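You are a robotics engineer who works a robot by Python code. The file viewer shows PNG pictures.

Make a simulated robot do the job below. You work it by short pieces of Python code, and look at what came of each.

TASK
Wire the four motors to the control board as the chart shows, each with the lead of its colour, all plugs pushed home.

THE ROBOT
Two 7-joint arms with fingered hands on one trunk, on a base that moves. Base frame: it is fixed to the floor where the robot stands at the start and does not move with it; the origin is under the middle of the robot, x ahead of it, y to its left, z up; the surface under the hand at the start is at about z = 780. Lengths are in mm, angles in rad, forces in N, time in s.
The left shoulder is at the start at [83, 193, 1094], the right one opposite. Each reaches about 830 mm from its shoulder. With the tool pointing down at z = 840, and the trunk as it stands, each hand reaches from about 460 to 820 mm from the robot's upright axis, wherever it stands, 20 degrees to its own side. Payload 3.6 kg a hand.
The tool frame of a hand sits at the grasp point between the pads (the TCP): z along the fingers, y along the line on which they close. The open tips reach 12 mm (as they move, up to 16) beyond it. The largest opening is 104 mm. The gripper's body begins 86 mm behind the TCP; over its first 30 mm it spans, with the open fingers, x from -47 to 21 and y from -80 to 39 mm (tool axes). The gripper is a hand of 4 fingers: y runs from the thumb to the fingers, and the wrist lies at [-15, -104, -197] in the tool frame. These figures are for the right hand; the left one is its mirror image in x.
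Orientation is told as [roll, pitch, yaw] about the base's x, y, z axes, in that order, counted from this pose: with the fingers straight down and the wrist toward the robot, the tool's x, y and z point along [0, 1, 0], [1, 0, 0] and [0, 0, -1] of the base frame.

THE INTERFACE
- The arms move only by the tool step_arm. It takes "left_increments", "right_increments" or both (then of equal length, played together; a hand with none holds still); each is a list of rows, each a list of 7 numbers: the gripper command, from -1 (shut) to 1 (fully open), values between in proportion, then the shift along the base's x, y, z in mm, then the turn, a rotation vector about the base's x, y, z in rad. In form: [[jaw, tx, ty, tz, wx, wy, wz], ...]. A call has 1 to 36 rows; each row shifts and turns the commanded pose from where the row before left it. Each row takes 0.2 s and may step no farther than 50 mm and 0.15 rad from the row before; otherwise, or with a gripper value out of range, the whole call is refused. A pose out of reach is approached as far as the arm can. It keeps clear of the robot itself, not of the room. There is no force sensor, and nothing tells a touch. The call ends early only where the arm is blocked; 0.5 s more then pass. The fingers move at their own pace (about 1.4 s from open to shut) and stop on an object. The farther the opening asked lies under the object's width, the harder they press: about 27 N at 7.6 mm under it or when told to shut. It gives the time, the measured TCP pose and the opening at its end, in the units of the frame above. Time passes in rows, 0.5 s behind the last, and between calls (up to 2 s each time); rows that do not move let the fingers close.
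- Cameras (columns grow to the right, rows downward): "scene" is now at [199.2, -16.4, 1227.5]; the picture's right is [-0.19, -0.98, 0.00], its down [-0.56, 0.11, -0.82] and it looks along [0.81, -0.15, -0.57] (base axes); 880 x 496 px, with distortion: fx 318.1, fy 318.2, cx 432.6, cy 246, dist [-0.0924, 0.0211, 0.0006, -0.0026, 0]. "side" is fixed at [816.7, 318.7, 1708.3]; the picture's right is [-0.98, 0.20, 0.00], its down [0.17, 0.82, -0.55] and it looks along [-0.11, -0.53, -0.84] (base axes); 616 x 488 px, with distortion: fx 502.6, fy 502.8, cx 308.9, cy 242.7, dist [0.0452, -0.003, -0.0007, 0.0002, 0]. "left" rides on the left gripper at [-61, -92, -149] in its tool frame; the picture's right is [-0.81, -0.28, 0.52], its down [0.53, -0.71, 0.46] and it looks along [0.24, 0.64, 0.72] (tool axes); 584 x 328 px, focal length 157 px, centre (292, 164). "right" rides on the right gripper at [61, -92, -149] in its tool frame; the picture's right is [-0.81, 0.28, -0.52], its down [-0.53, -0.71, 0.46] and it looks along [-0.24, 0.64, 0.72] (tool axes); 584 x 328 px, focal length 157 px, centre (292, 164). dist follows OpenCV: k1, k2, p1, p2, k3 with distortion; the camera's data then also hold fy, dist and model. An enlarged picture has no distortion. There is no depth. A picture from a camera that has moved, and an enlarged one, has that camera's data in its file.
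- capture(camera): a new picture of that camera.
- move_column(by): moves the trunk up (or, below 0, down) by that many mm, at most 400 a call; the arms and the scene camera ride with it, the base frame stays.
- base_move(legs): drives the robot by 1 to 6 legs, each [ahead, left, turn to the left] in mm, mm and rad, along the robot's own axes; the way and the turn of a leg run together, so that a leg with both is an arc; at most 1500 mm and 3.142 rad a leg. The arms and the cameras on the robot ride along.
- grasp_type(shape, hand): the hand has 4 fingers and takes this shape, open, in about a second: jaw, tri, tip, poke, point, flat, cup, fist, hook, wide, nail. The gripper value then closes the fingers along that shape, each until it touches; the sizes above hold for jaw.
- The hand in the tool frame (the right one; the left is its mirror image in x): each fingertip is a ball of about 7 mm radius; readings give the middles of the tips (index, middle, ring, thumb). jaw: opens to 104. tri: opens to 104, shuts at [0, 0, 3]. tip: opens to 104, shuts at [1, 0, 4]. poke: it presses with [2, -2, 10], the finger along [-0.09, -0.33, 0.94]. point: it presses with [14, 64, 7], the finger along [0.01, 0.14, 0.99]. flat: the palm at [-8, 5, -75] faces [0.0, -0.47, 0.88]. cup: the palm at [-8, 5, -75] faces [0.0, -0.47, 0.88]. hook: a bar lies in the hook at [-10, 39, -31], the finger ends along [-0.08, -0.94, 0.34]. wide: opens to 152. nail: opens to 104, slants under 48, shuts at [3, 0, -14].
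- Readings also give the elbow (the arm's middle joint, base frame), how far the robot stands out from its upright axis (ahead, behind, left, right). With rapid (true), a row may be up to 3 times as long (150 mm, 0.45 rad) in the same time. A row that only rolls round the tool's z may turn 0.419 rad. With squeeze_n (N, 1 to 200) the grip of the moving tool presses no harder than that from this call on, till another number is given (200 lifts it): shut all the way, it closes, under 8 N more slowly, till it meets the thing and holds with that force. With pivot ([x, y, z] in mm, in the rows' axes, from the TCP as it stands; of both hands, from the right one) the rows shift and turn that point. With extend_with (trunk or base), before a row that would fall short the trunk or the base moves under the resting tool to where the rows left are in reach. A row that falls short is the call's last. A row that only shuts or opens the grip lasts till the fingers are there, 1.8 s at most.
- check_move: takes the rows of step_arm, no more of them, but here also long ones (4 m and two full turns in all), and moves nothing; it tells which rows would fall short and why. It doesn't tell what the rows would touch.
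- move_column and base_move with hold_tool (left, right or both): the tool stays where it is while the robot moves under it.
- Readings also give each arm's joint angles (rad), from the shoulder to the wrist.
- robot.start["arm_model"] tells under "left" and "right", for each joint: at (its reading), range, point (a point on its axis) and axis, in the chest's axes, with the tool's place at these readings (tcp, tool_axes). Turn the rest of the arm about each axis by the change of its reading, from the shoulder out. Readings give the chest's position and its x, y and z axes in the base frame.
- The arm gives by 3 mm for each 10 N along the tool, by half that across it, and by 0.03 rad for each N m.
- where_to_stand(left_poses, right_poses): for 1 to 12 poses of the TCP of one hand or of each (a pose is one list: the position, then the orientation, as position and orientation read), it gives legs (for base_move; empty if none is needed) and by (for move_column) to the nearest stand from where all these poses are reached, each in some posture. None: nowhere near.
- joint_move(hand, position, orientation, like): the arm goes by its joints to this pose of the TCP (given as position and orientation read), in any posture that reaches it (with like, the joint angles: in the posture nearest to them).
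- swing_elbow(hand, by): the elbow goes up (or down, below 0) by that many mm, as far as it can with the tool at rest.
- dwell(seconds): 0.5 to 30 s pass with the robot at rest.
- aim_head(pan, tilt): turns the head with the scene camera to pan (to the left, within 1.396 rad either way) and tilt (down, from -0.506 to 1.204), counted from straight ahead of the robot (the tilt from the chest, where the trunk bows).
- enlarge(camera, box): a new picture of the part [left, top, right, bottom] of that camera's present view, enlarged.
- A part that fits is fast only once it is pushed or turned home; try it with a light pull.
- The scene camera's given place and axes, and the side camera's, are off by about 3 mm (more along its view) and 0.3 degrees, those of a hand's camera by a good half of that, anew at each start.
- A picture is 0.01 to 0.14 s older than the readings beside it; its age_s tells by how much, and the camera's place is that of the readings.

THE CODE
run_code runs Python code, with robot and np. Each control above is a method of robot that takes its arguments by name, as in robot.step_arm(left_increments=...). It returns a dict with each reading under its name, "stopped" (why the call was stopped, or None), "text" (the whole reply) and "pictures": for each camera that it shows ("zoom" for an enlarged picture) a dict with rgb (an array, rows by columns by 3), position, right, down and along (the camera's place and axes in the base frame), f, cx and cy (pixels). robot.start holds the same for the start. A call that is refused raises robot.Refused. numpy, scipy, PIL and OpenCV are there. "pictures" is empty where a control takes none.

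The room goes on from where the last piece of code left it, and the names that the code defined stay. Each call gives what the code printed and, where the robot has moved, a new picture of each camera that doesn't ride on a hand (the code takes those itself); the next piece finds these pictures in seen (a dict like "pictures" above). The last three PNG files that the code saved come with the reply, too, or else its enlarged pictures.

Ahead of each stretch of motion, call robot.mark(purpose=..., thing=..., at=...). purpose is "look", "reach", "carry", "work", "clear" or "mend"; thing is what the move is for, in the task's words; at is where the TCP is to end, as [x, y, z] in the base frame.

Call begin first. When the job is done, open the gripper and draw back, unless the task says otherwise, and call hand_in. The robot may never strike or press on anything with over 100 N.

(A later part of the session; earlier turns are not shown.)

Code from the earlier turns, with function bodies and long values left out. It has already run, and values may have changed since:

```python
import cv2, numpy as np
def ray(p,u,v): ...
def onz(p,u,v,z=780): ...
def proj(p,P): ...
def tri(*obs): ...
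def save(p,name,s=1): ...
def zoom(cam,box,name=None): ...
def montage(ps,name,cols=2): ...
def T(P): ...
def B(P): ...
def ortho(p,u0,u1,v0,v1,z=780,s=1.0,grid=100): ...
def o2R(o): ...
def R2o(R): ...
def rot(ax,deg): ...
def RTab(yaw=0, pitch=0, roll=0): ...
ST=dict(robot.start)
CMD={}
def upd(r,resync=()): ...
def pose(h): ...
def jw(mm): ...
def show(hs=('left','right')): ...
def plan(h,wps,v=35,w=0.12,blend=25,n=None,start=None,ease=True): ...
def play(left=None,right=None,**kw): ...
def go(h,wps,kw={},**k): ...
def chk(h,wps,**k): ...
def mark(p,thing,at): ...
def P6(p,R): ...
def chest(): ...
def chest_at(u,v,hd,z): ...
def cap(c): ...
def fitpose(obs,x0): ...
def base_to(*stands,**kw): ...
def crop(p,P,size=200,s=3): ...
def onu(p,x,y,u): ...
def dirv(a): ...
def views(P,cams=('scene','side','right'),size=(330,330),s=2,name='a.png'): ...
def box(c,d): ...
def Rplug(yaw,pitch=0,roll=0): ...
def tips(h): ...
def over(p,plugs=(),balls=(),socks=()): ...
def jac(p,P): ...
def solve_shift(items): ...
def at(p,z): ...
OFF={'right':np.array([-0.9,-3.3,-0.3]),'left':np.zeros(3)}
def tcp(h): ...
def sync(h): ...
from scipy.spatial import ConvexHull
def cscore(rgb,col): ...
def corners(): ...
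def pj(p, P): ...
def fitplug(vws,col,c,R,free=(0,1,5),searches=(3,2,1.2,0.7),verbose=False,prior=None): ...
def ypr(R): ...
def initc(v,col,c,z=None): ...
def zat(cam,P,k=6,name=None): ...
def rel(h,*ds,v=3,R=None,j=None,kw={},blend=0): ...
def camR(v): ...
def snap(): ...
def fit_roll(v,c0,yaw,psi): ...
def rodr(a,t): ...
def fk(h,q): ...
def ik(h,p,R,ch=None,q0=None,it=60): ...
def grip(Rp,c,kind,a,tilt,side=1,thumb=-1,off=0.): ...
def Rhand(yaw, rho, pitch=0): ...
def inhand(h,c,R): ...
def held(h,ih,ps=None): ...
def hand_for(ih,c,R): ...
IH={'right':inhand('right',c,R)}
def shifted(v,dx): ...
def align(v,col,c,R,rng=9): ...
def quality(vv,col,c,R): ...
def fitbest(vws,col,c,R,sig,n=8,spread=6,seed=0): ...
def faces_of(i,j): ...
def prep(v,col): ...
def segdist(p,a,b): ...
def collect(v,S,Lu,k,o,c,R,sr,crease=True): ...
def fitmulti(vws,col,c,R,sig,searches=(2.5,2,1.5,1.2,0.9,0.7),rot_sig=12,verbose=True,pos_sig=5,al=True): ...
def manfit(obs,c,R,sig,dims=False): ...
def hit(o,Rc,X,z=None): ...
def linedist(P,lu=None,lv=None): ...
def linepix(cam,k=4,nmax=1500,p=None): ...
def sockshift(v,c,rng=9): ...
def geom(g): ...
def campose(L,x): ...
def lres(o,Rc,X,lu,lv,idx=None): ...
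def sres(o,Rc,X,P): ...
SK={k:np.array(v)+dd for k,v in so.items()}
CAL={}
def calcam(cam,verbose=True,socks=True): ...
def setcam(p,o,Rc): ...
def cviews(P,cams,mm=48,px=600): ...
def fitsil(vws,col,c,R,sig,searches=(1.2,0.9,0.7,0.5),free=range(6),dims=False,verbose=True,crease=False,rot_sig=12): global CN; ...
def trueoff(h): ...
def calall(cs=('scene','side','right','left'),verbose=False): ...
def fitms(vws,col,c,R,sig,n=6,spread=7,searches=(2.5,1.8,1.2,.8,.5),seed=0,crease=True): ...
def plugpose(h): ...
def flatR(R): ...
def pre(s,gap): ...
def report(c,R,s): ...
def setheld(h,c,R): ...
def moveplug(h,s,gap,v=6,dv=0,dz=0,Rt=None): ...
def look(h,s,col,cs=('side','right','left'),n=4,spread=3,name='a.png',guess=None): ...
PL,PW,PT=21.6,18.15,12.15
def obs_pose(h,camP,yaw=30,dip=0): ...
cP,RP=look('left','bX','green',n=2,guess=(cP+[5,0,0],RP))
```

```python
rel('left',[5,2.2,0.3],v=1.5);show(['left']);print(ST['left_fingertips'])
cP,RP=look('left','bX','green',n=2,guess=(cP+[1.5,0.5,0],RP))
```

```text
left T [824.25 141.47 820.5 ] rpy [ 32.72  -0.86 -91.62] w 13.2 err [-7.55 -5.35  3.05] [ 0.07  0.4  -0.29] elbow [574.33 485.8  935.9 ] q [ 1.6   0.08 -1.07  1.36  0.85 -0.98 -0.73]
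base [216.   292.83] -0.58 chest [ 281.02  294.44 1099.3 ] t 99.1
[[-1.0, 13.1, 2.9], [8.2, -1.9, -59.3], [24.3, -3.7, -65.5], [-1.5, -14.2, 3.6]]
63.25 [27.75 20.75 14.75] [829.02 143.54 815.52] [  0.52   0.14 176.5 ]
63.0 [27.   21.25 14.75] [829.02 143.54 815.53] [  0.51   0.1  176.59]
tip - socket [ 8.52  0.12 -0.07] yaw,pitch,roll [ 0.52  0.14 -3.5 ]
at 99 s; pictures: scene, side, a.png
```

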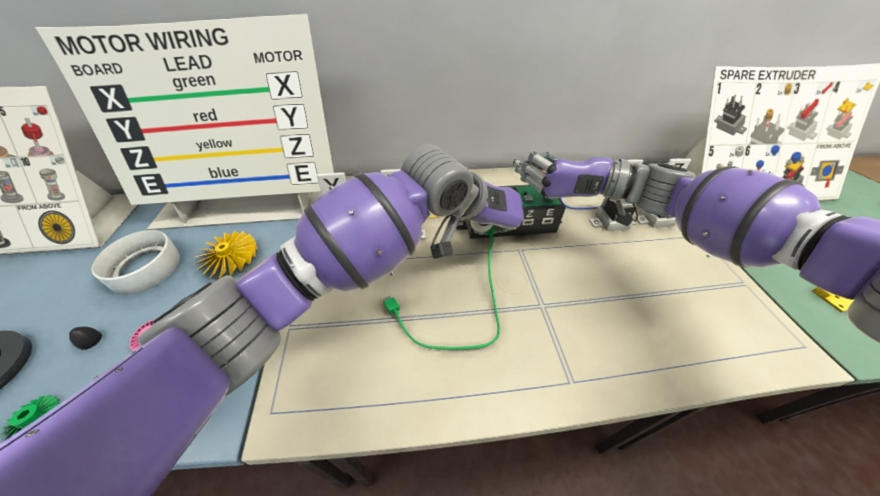

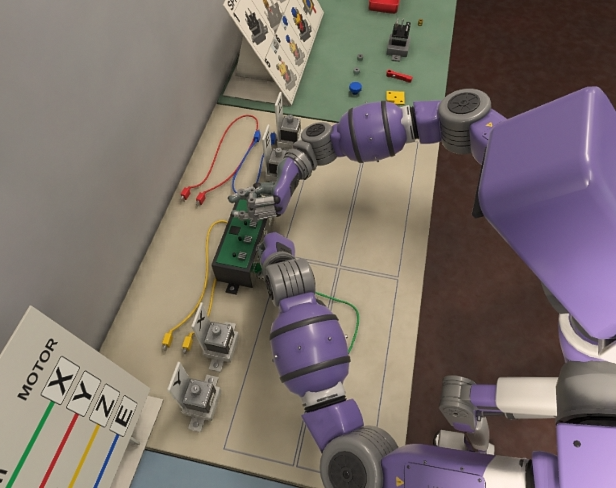

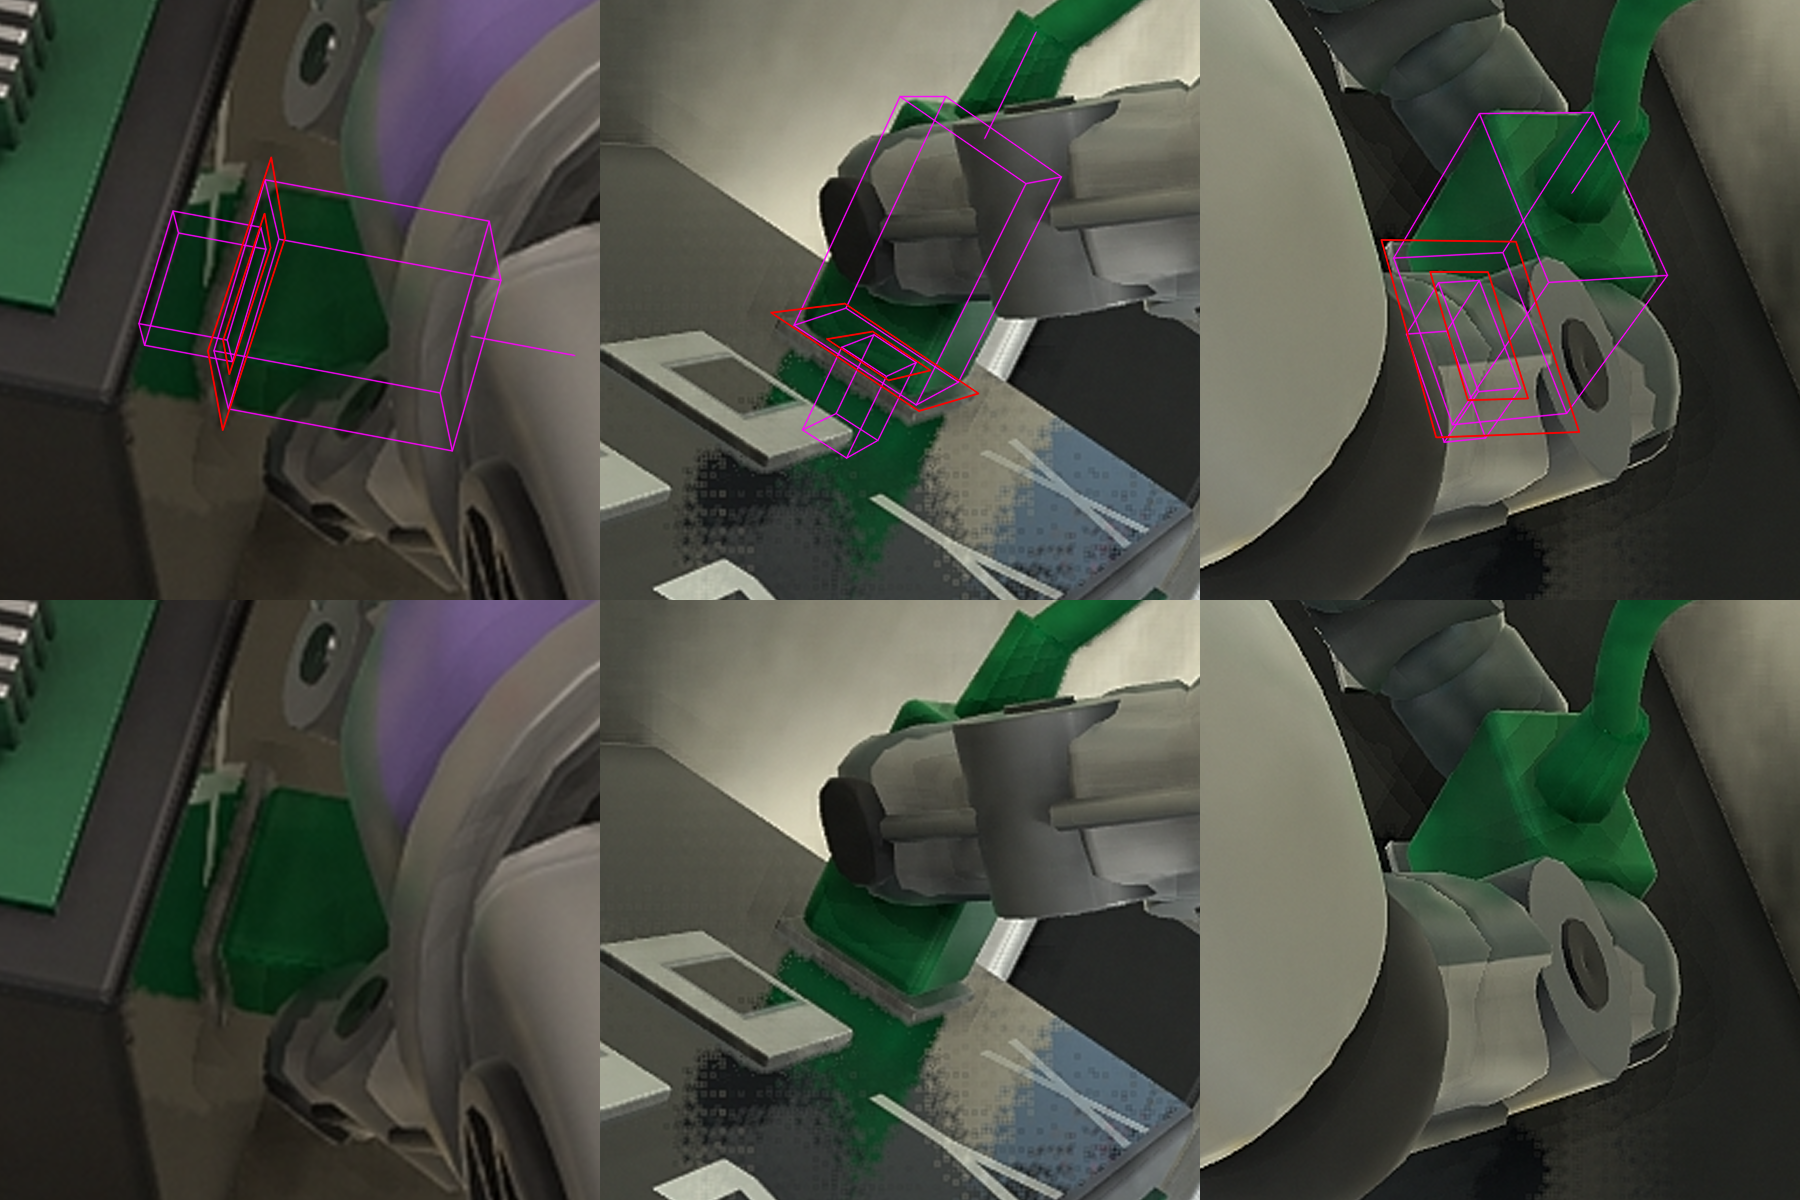

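```python
def gapview(s,cs=('right',),mm=36):
    calall(cs);return cviews(SK[s]+[-6,0,0],cs,mm=mm,px=500)
w0=gapview('bX')
rel('left',[2.5,0.8,0],v=1.5);print(tcp('left'),T(CMD['left'][0]));w1=gapview('bX')
home=tcp('left')
cmd=T(CMD['left'][0]);rel('left',[-12.5,-4.0,-0.3],v=3);print(tcp('left'),T(CMD['left'][0]));w2=gapview('bX')
cc=SK['bX']-[PL/2,0,0]
montage([over(w[0],[(cc,np.eye(3))]) for w in(w0,w1,w2)]+[w[0]['rgb'] for w in(w0,w1,w2)],'a.png',3)
```

```text
[825.68 144.32 816.4 ] [834.3  147.62 817.45]
[825.1  144.39 817.  ] [821.8  143.62 817.15]
at 102 s; pictures: scene, side, a.png
```

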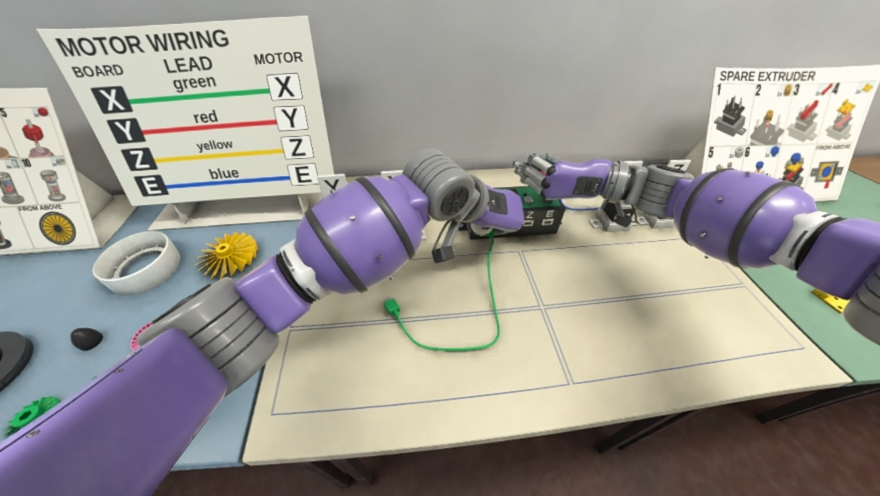

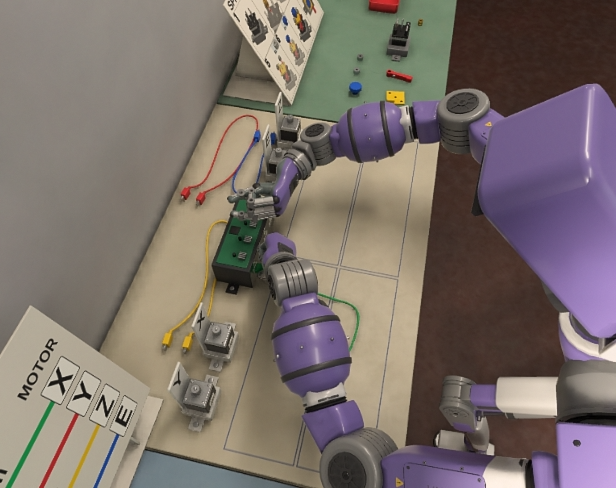

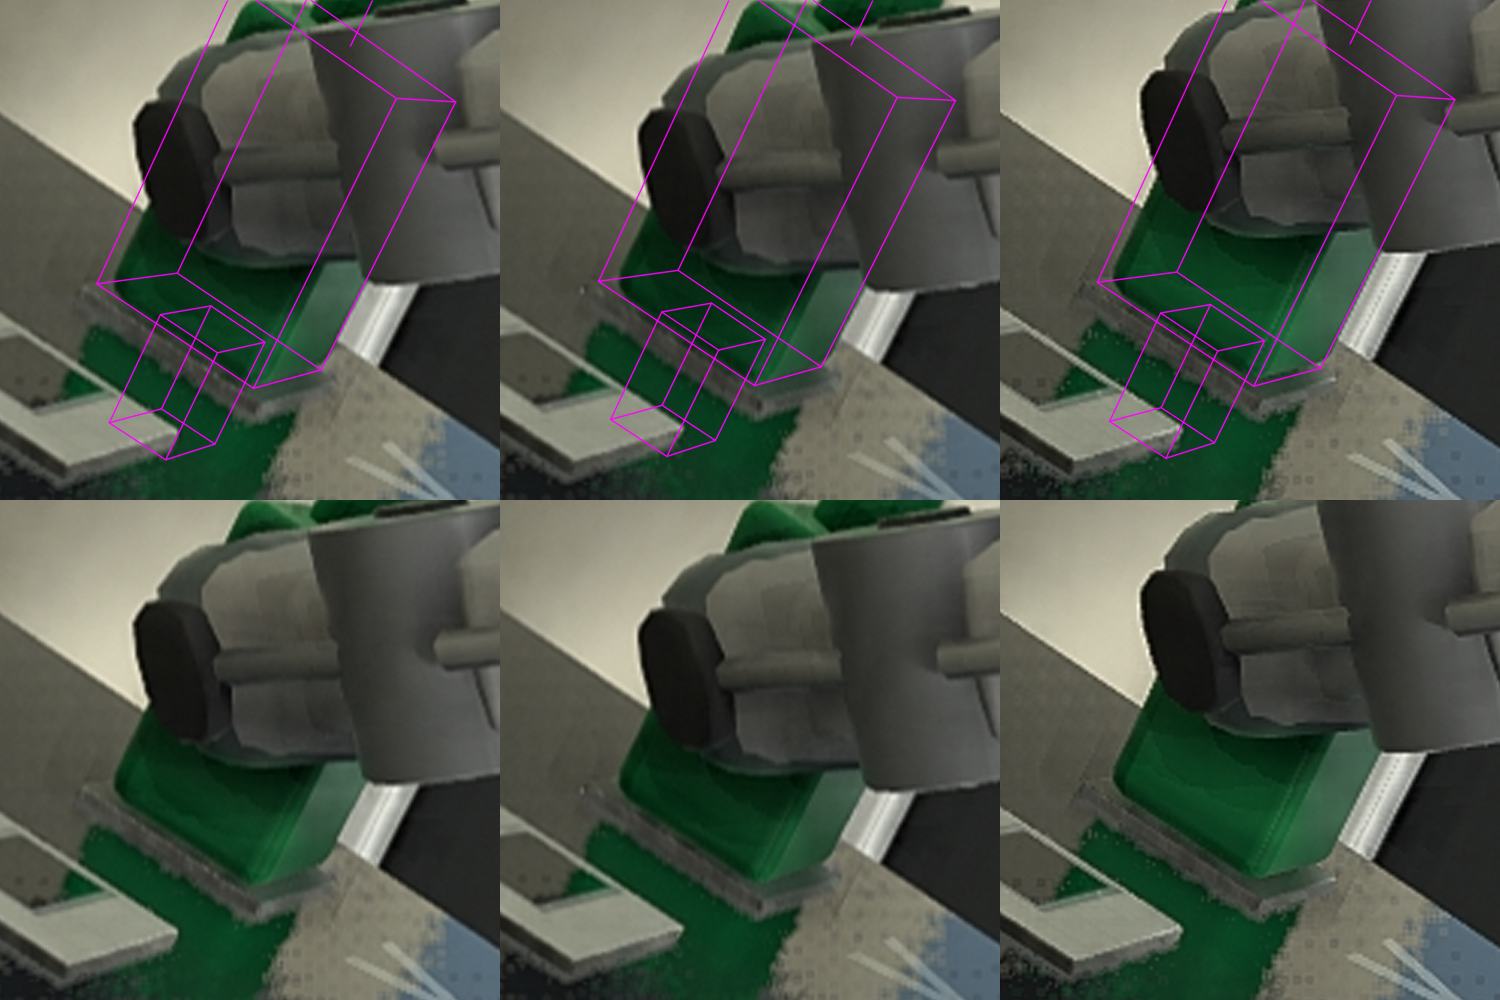

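```python
rel('left',[10,3.0,0.2],[-5.5,-2.2,0],v=3);print(tcp('left'),T(CMD['left'][0]));w0=gapview('bX')
mark('clear','green lead',tcp('left')+[-30,0,40])
play(left=[[jw(26),0,0,0,0,0,0]]);w1=gapview('bX')
zl=T(pose('left')[1][:,2]);rel('left',-40*zl,v=15);w2=gapview('bX')
montage([over(w[0],[(cc,np.eye(3))]) for w in(w0,w1,w2)]+[w[0]['rgb'] for w in(w0,w1,w2)],'a.png',3)
calall();hv=cviews(cc,('side','right','left'),mm=56)
c,R,vv=fitms(hv,'green',cc,np.eye(3),[.2]*3,n=2,spread=2,searches=(1.2,1,.8,.6,.5));report(c,R,'bX')
montage([over(v,[(c,R)],socks=[SK['bX']]) for v in vv],'b.png',3)
```

```text
[824.81 144.05 817.7 ] [826.3  144.42 817.35]
103.75 [34.75 55.25 13.75] [828.64 143.98 815.89] [ 1.17 -0.14 -1.36]
84.0 [40. 31. 13.] [828.73 143.83 815.57] [ 0.66 -0.26  2.02]
tip - socket [8.13 0.79 0.38] yaw,pitch,roll [ 1.17 -0.14 -1.36]
at 107 s; pictures: scene, side, a.png, b.png
```

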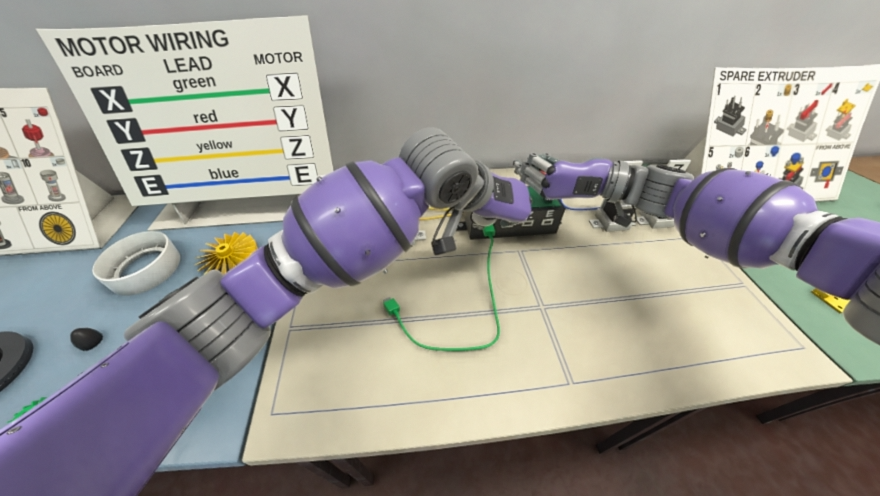

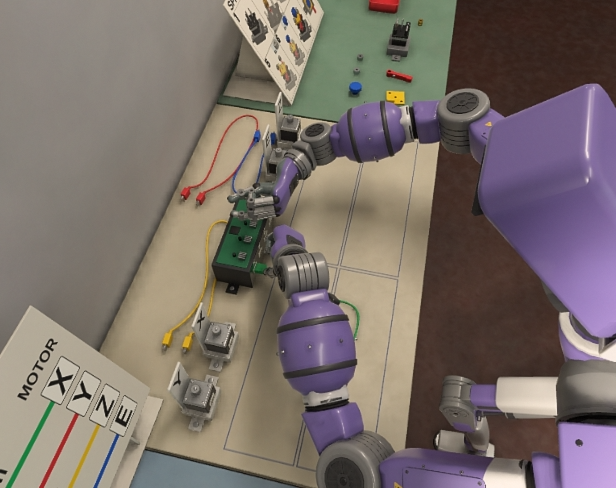

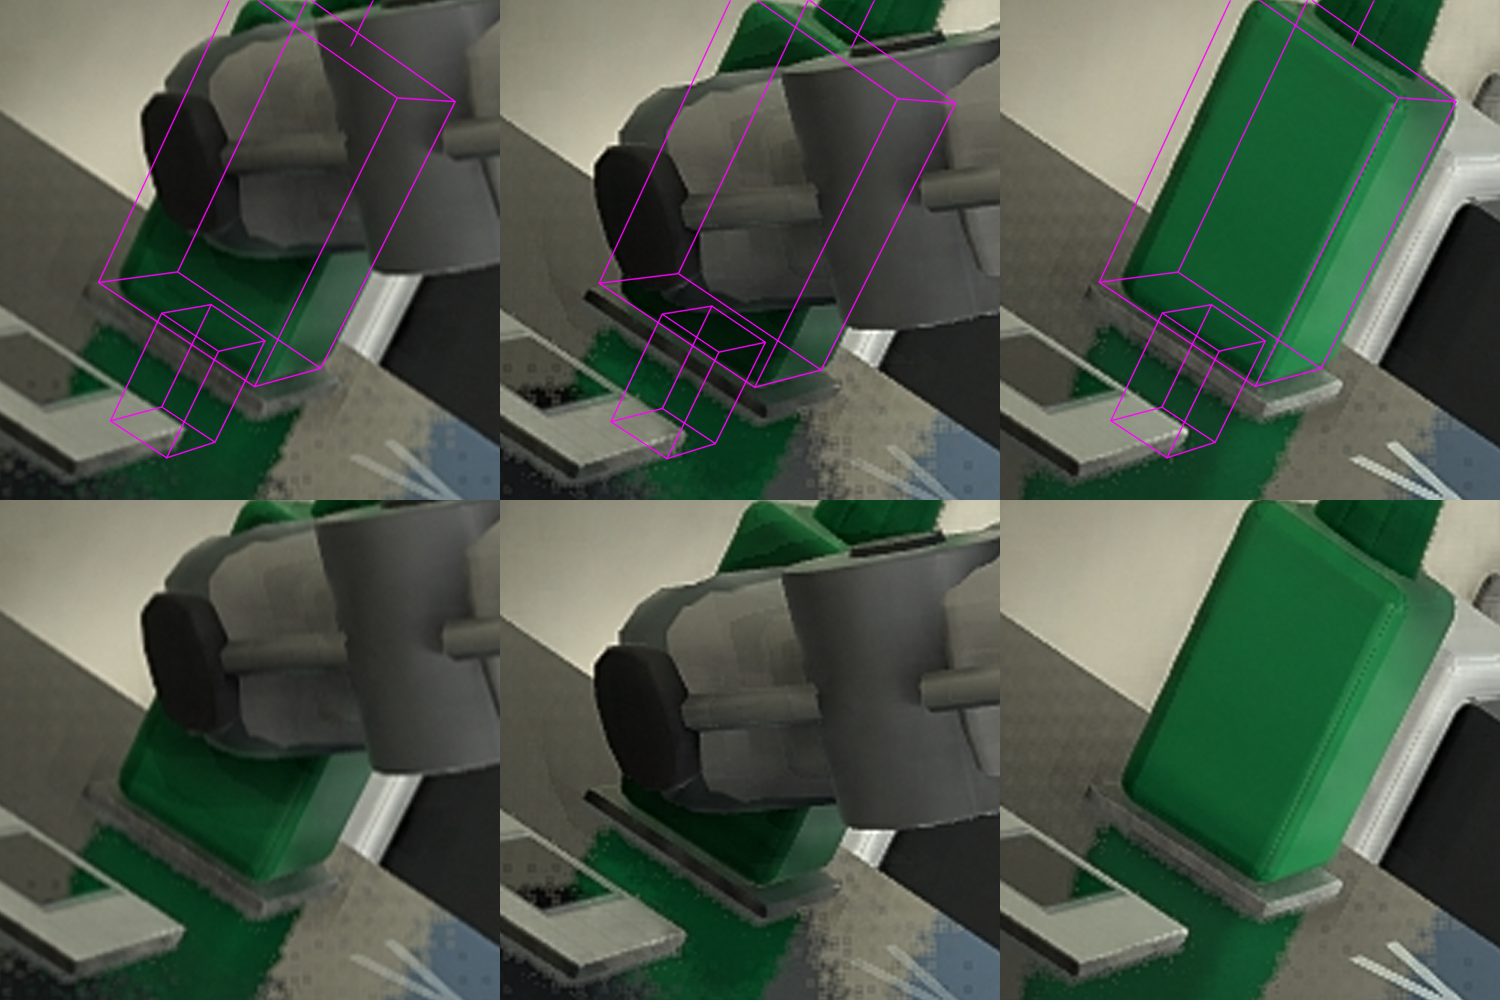

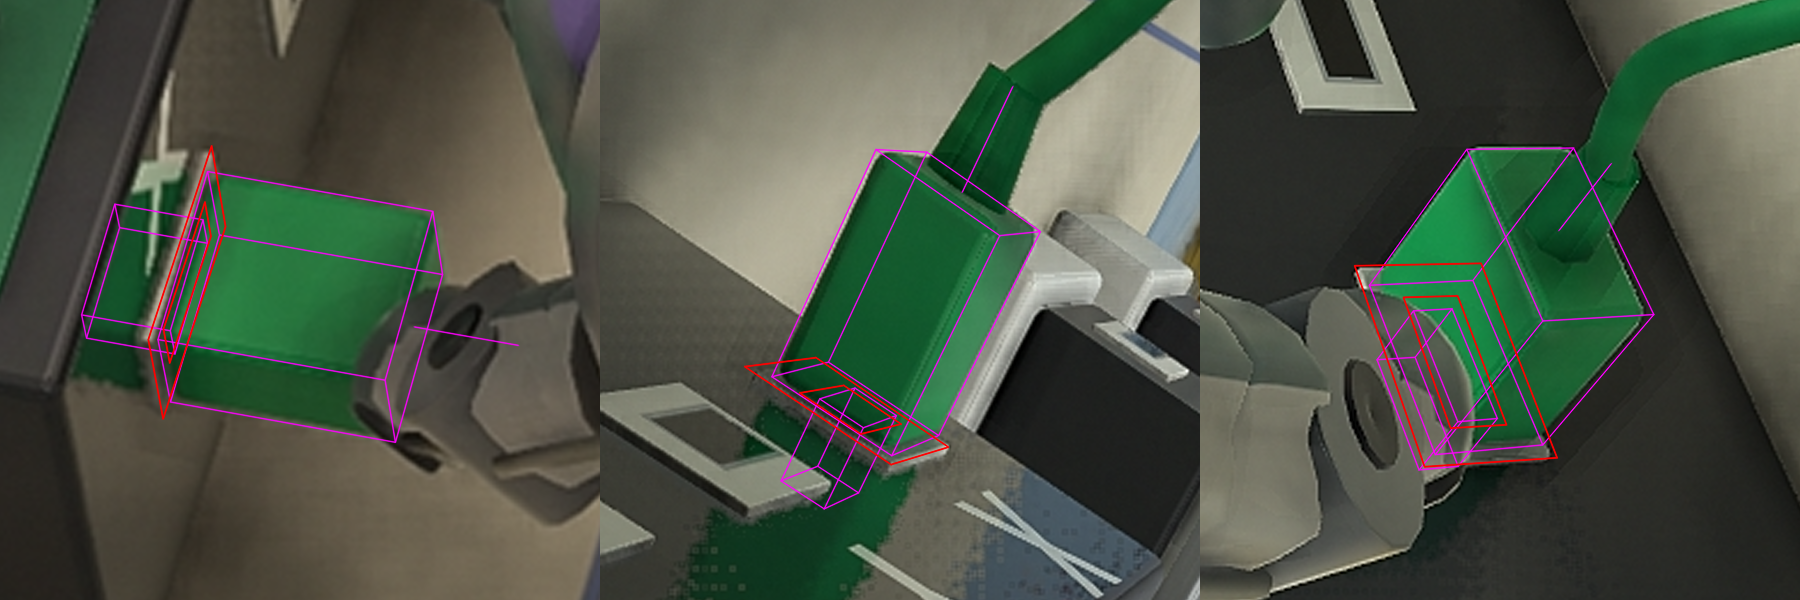

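```python
def findplug(col,P,cs,yaws=range(-180,180,20),rolls=(0,90),name='a.png',mm=60,cal=True):
    if cal: calall(cs)
    hv=cviews(P,cs[:1],mm=110);c=initc(hv[0],col,np.array(P,float),787.5);hv=cviews(c,cs,mm=mm);out=[]
    for ro in rolls:
        z=780+(PT if ro==0 else PW)/2;c0=initc(hv[0],col,c,z)
        for ya in yaws:
            R=Rplug(ya,0,ro);v=hv[0];S=cscore(v['rgb'],col)>0.5;q,zz=pj(v,c0+corners()@R.T);k=v['f']/zz.mean()
            m=np.zeros(S.shape,np.uint8);cv2.fillConvexPoly(m,q[ConvexHull(q).vertices].round().astype(np.int32),1);m=cv2.dilate(m,cv2.getStructuringElement(cv2.MORPH_ELLIPSE,(int(2*k)|1,)*2))
            e=pj(v,[c0-R[:,0]*PL/2,c0-R[:,0]*(PL/2+10)])[0].round().astype(int);cv2.line(m,tuple(e[0].tolist()),tuple(e[1].tolist()),1,int(6*k))
            out.append((((m>0)&S).sum()/((m>0)|S).sum(),c0,R))
    out.sort(key=lambda o:-o[0]);res=[]
    for _,c0,R in out[:4]:
        cc,RR,vv=fitsil(hv,col,c0,R,[.25]*len(cs),(3,2,1.4),free=(0,1,5),verbose=False)
        cc,RR,vv=fitsil(hv,col,cc,RR,[.25]*len(cs),(1.2,.8,.5),verbose=False,crease=True,rot_sig=4);res.append((quality(vv,col,cc,RR),cc,RR,vv))
    res.sort(key=lambda o:-o[0][0])
    for o in res[:3]: print(float(o[0][0]),np.array(o[0][1]),o[1],ypr(o[2]))
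    _,c,R,vv=res[0]
    if name: montage([over(v,[(c,R)]) for v in vv],name,len(cs))
    return c,R
print(T(onz(setcam(cap('scene'),*CAL['scene'][:2]),391,305,786)))
cG,RG=findplug('green',[690,330,786],('scene','left','right'))
```

```text
[700.64 327.34 786.  ]
99.0 [39.75  0.   59.25] [696.29 326.07 787.6 ] [27.78  5.3   4.59]
98.0 [32.75  0.   65.25] [696.17 326.13 787.58] [-151.34   -5.31   -4.77]
97.75 [32.    0.   65.75] [696.17 326.14 787.58] [-151.2    -5.36   -4.77]
at 107 s; pictures: a.png
```

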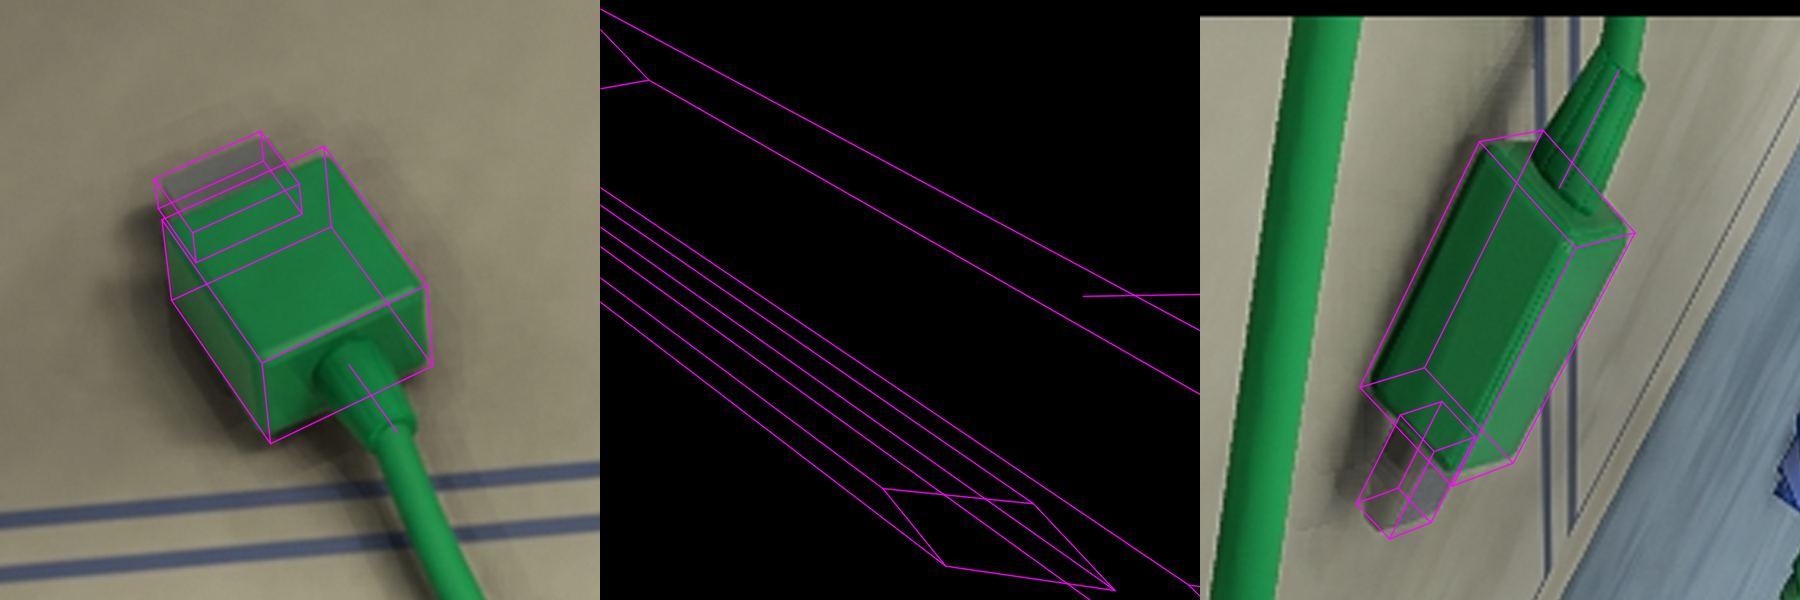

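```python
for be in(25,35,42):
    p,R=grip(Rplug(27.8,3,0),cG,'W',-3.5,be,1,+1);s=ik('left',p,R);print(be,p,s['marg'],s['q'],s['elbow'],s['wrist'])
    p,R=grip(Rplug(0),pre('mX',0),'W',-3.5,be,1,+1);s=ik('left',p,R);print('  ',p,s['marg'],s['q'],s['elbow'],s['wrist'])
p,R=grip(Rplug(27.8,3,2),at(cG,787.4),'W',-3.5,35,1,+1);sync('left')
chk('left',[(p-60*T(R[:,2])+[20,-20,10],R,None),(p-18*T(R[:,2]),R,None),(p,R,None)]);
```

```text
25 [691.94 323.77 791.31] 0.31 [ 1.41  0.67 -1.16  2.2   0.57 -1.25  0.16] [503.6  659.1  925.54] [590.25 388.27 979.82]
   [815.56 308.35 819.  ] 0.91 [ 1.6   0.53 -1.05  1.6   1.22 -1.03 -0.83] [550.26 620.88 956.61] [ 745.95  412.89 1004.08]
35 [691.41 323.5  791.01] 0.26 [ 1.33  0.63 -1.18  2.26  0.32 -1.34  0.12] [494.02 647.71 904.11] [561.58 373.15 966.25]
   [814.98 308.35 818.67] 0.77 [ 1.49  0.56 -1.    1.74  1.01 -0.95 -0.81] [531.14 630.34 934.27] [714.29 412.89 988.84]
42 [691.08 323.32 790.74] 0.23 [ 1.2   0.57 -1.12  2.28  0.12 -1.38  0.02] [473.91 633.29 874.98] [542.96 363.34 953.49]
   [814.62 308.35 818.38] 0.7 [ 1.44  0.59 -1.01  1.81  0.87 -0.87 -0.78] [519.36 638.42 925.33] [693.94 412.89 975.01]
every row is in reach
left fingertips at the last pose, as now bent (base frame): [[765.0, -8.0, 789.0], [745.0, 13.0, 838.0], [754.0, 16.0, 853.0], [763.0, 33.0, 791.0]]
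at 107 s; pictures: scene, side
```

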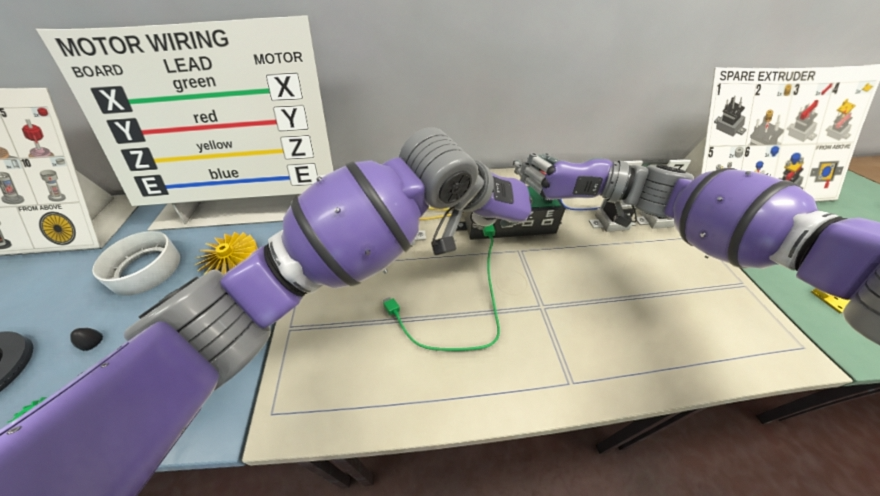

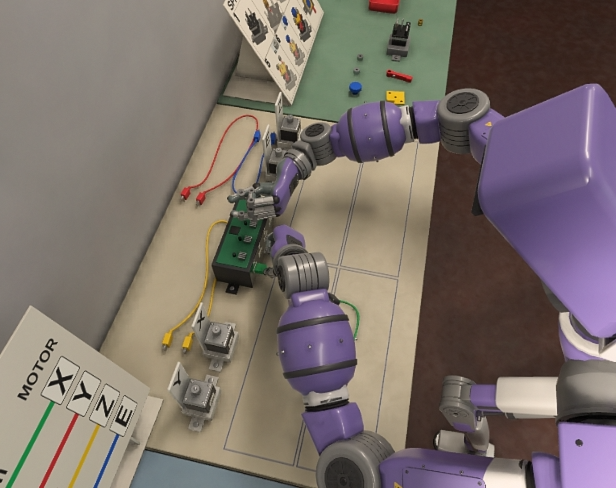

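```python
pG,RhG=grip(Rplug(27.8,3,2),at(cG,787.4),'W',-3.0,32,1,+1);zt=T(RhG[:,2])
mark('reach','green lead',pG)
go('left',[(pG-55*zt+[25,-25,8],RhG,jw(30)),(pG-14*zt,RhG,None)],v=28,w=0.1,blend=20);show(['left'])
calall(('left','right'));print(OFF,tcp('left')-(pG-14*zt))
hv=cviews(cG,('side','right','left'),mm=60)
montage([over(v,[(cG,RG)],tips('left')[[0,3]]+OFF['left']) for v in hv],'a.png',3)
```

```text
left T [686.55 319.32 805.1 ] rpy [ 29.45   2.29 -62.68] w 30.0 err [ 0.3  -0.86  1.98] [ 0.47 -0.26 -0.4 ] elbow [495.77 627.25 891.6 ] q [ 1.29  0.55 -1.04  2.26  0.41 -1.46  0.02]
base [216.13 292.78] -0.58 chest [ 284.34  295.82 1101.1 ] t 109.4
{'right': array([-2.39,  0.54, -0.85]), 'left': array([-0.4 ,  1.62, -2.02])} [-0.1   0.76 -0.03]
at 109 s; pictures: scene, side, a.png
```

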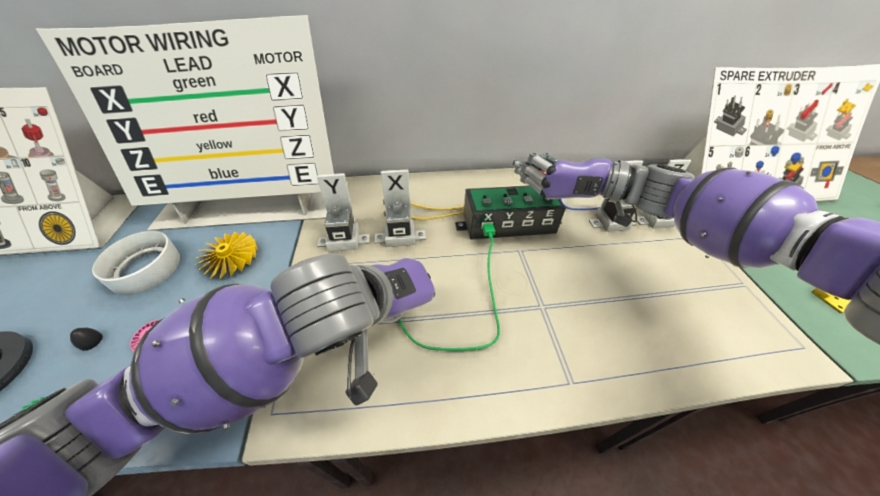

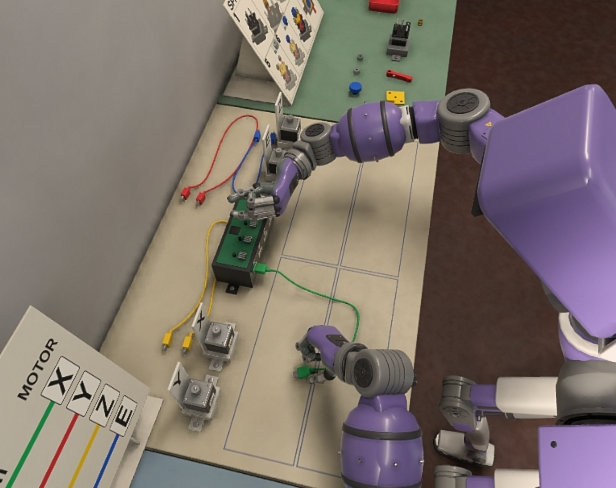

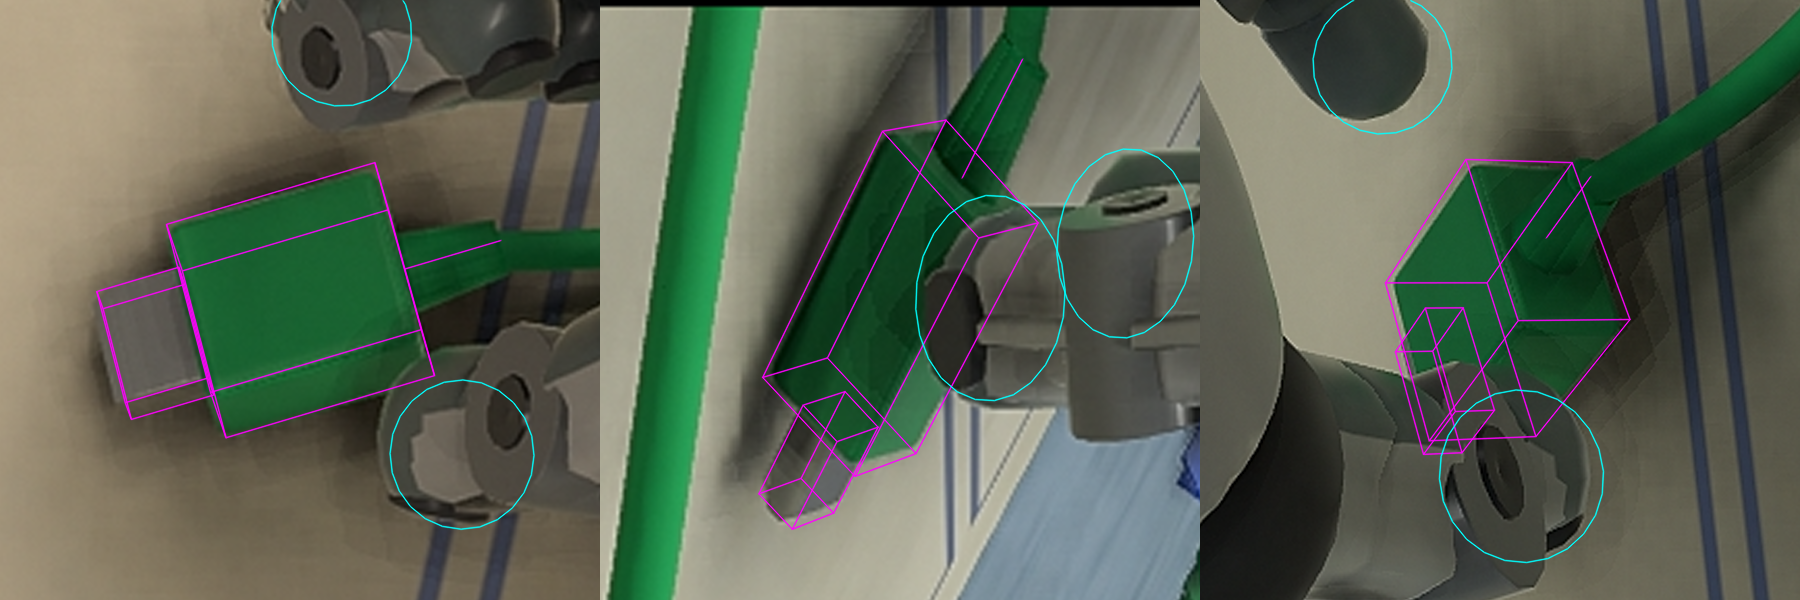

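```python
sync('left')
go('left',[(pG+[0,0,-1.0],RhG,jw(27))],v=6)
play(left=[[-1,0,0,0,0,0,0]],squeeze_n=200);show(['left']);print(ST['left_fingertips'])
calall(('left','right'));hv=cviews(cG,('side','right','left'),mm=56)
c,R,vv=fitms(hv,'green',cG,RG,[.2]*3,n=4,spread=3);montage([over(v,[(c,R)]) for v in vv],'b.png',3)
print('tips in plug',(tips('left')[[0,3]]+OFF['left']-c)@R)
setheld('left',c,R)
```

```text
left T [690.58 321.57 793.  ] rpy [ 28.76   2.01 -62.17] w 13.4 err [-1.47 -2.14  3.12] [-0.1   0.21  0.14] elbow [489.87 629.65 884.7 ] q [ 1.27  0.56 -1.04  2.23  0.4  -1.41  0.02]
base [216.13 292.78] -0.58 chest [ 284.07  295.69 1101.1 ] t 112.5
[[-0.7, 14.4, 4.3], [8.5, -3.8, -52.5], [25.5, -6.8, -61.4], [-0.7, -13.0, 1.1]]
60.25 [20.75 26.25 13.25] [697.3  323.63 787.71] [27.39  4.   10.29]
60.25 [20.75 26.25 13.25] [697.3  323.63 787.71] [27.39  4.   10.29]
60.25 [20.75 26.25 13.25] [697.3  323.63 787.71] [27.39  4.   10.28]
tips in plug [[ -3.86 -11.75   0.25]
 [ -5.87  15.74  -1.05]]
at 112 s; pictures: scene, side, b.png
```

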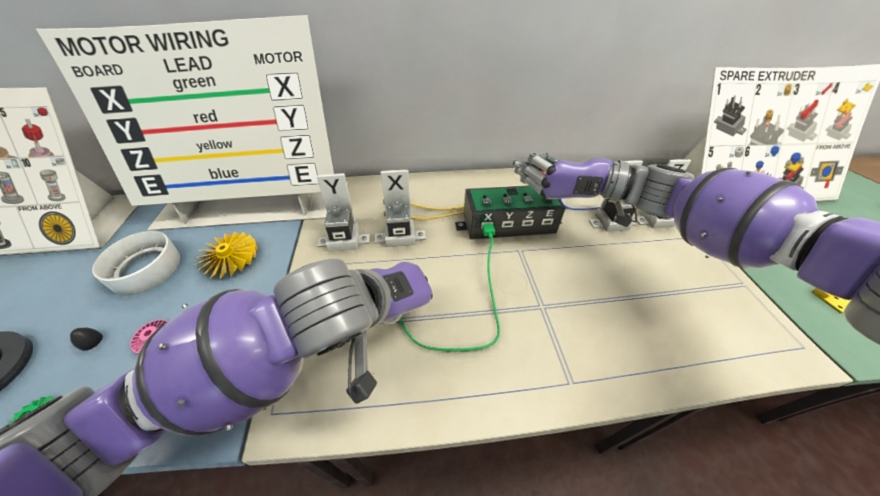

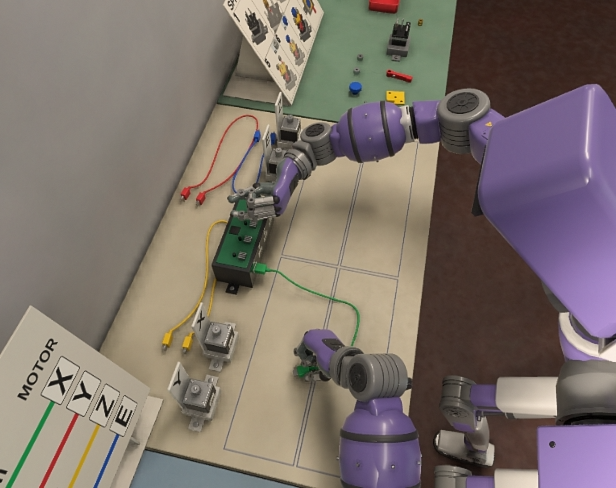

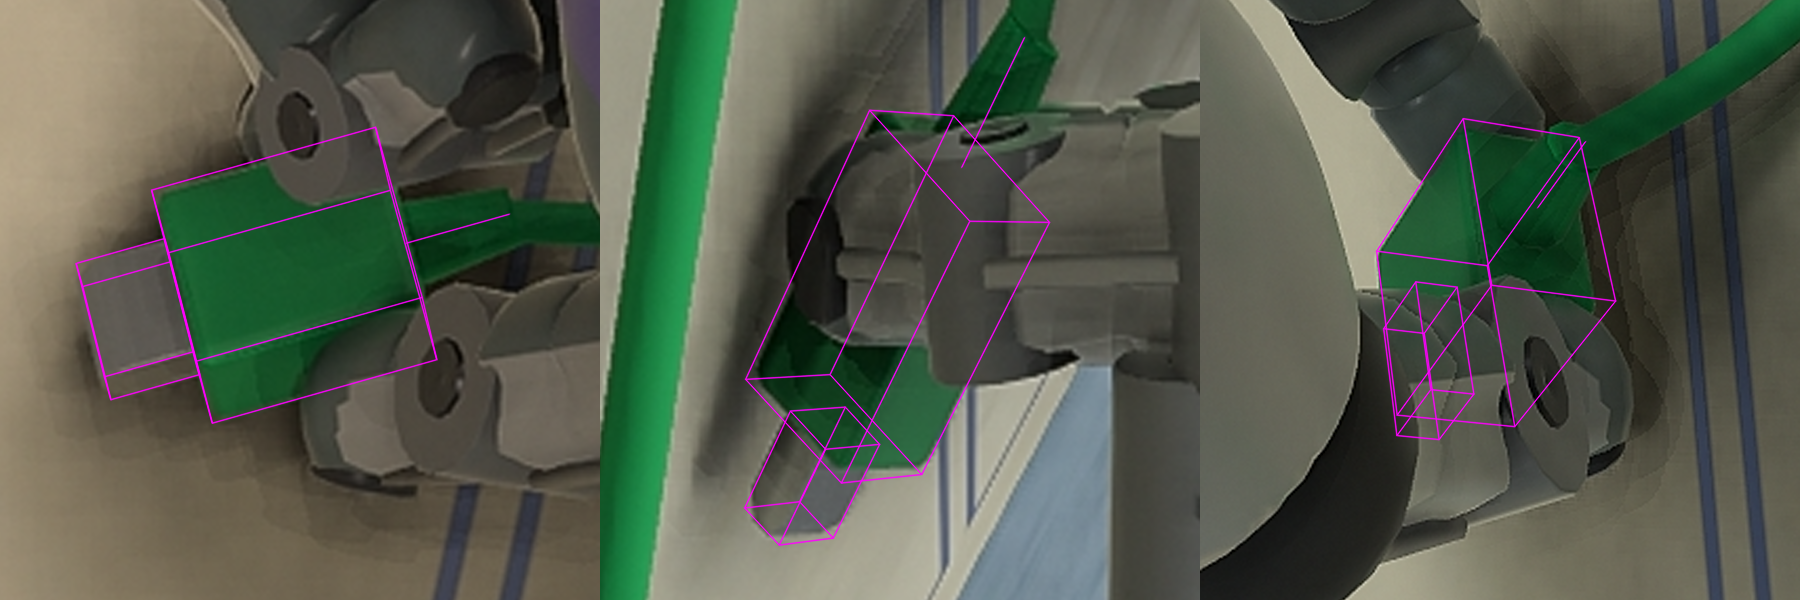

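```python
pl,Rl=hand_for(IH['left'],pre('mX',8),np.eye(3));print(ik('left',pl,Rl))
mark('carry','green lead',pl)
go('left',[(tcp('left')+[8,0,28],None,None),(pl+[-25,0,3],Rl,None),(pl,Rl,None)],v=22,w=0.1,blend=15);show(['left'])
cP,RP=look('left','mX','green',cs=('side','right','left'))
```

```text
{'q': array([ 1.5 ,  0.65, -1.06,  1.75,  1.16, -0.78, -0.8 ]), 'err': 0.0, 'marg': 0.76, 'elbow': array([521.99, 655.13, 942.29]), 'wrist': array([711.91, 439.08, 974.85])}
left T [805.96 308.58 819.8 ] rpy [ 32.77  -8.42 -89.5 ] w 14.6 err [-0.96 -2.83  2.12] [-0.1  -0.11 -0.07] elbow [517.88 645.15 933.2 ] q [ 1.45  0.61 -0.98  1.75  1.15 -0.83 -0.84]
base [216.13 292.78] -0.58 chest [ 284.25  295.78 1101.1 ] t 115.0
73.25 [24.75 32.   16.5 ] [813.69 309.34 815.54] [ 2.42  0.66 -2.89]
73.25 [24.75 32.   16.5 ] [813.69 309.34 815.54] [ 2.42  0.66 -2.89]
73.25 [24.75 32.   16.5 ] [813.69 309.34 815.54] [ 2.42  0.65 -2.89]
tip - socket [-7.    1.8  -0.24] yaw,pitch,roll [ 2.42  0.66 -2.89]
at 115 s; pictures: scene, side, a.png
```

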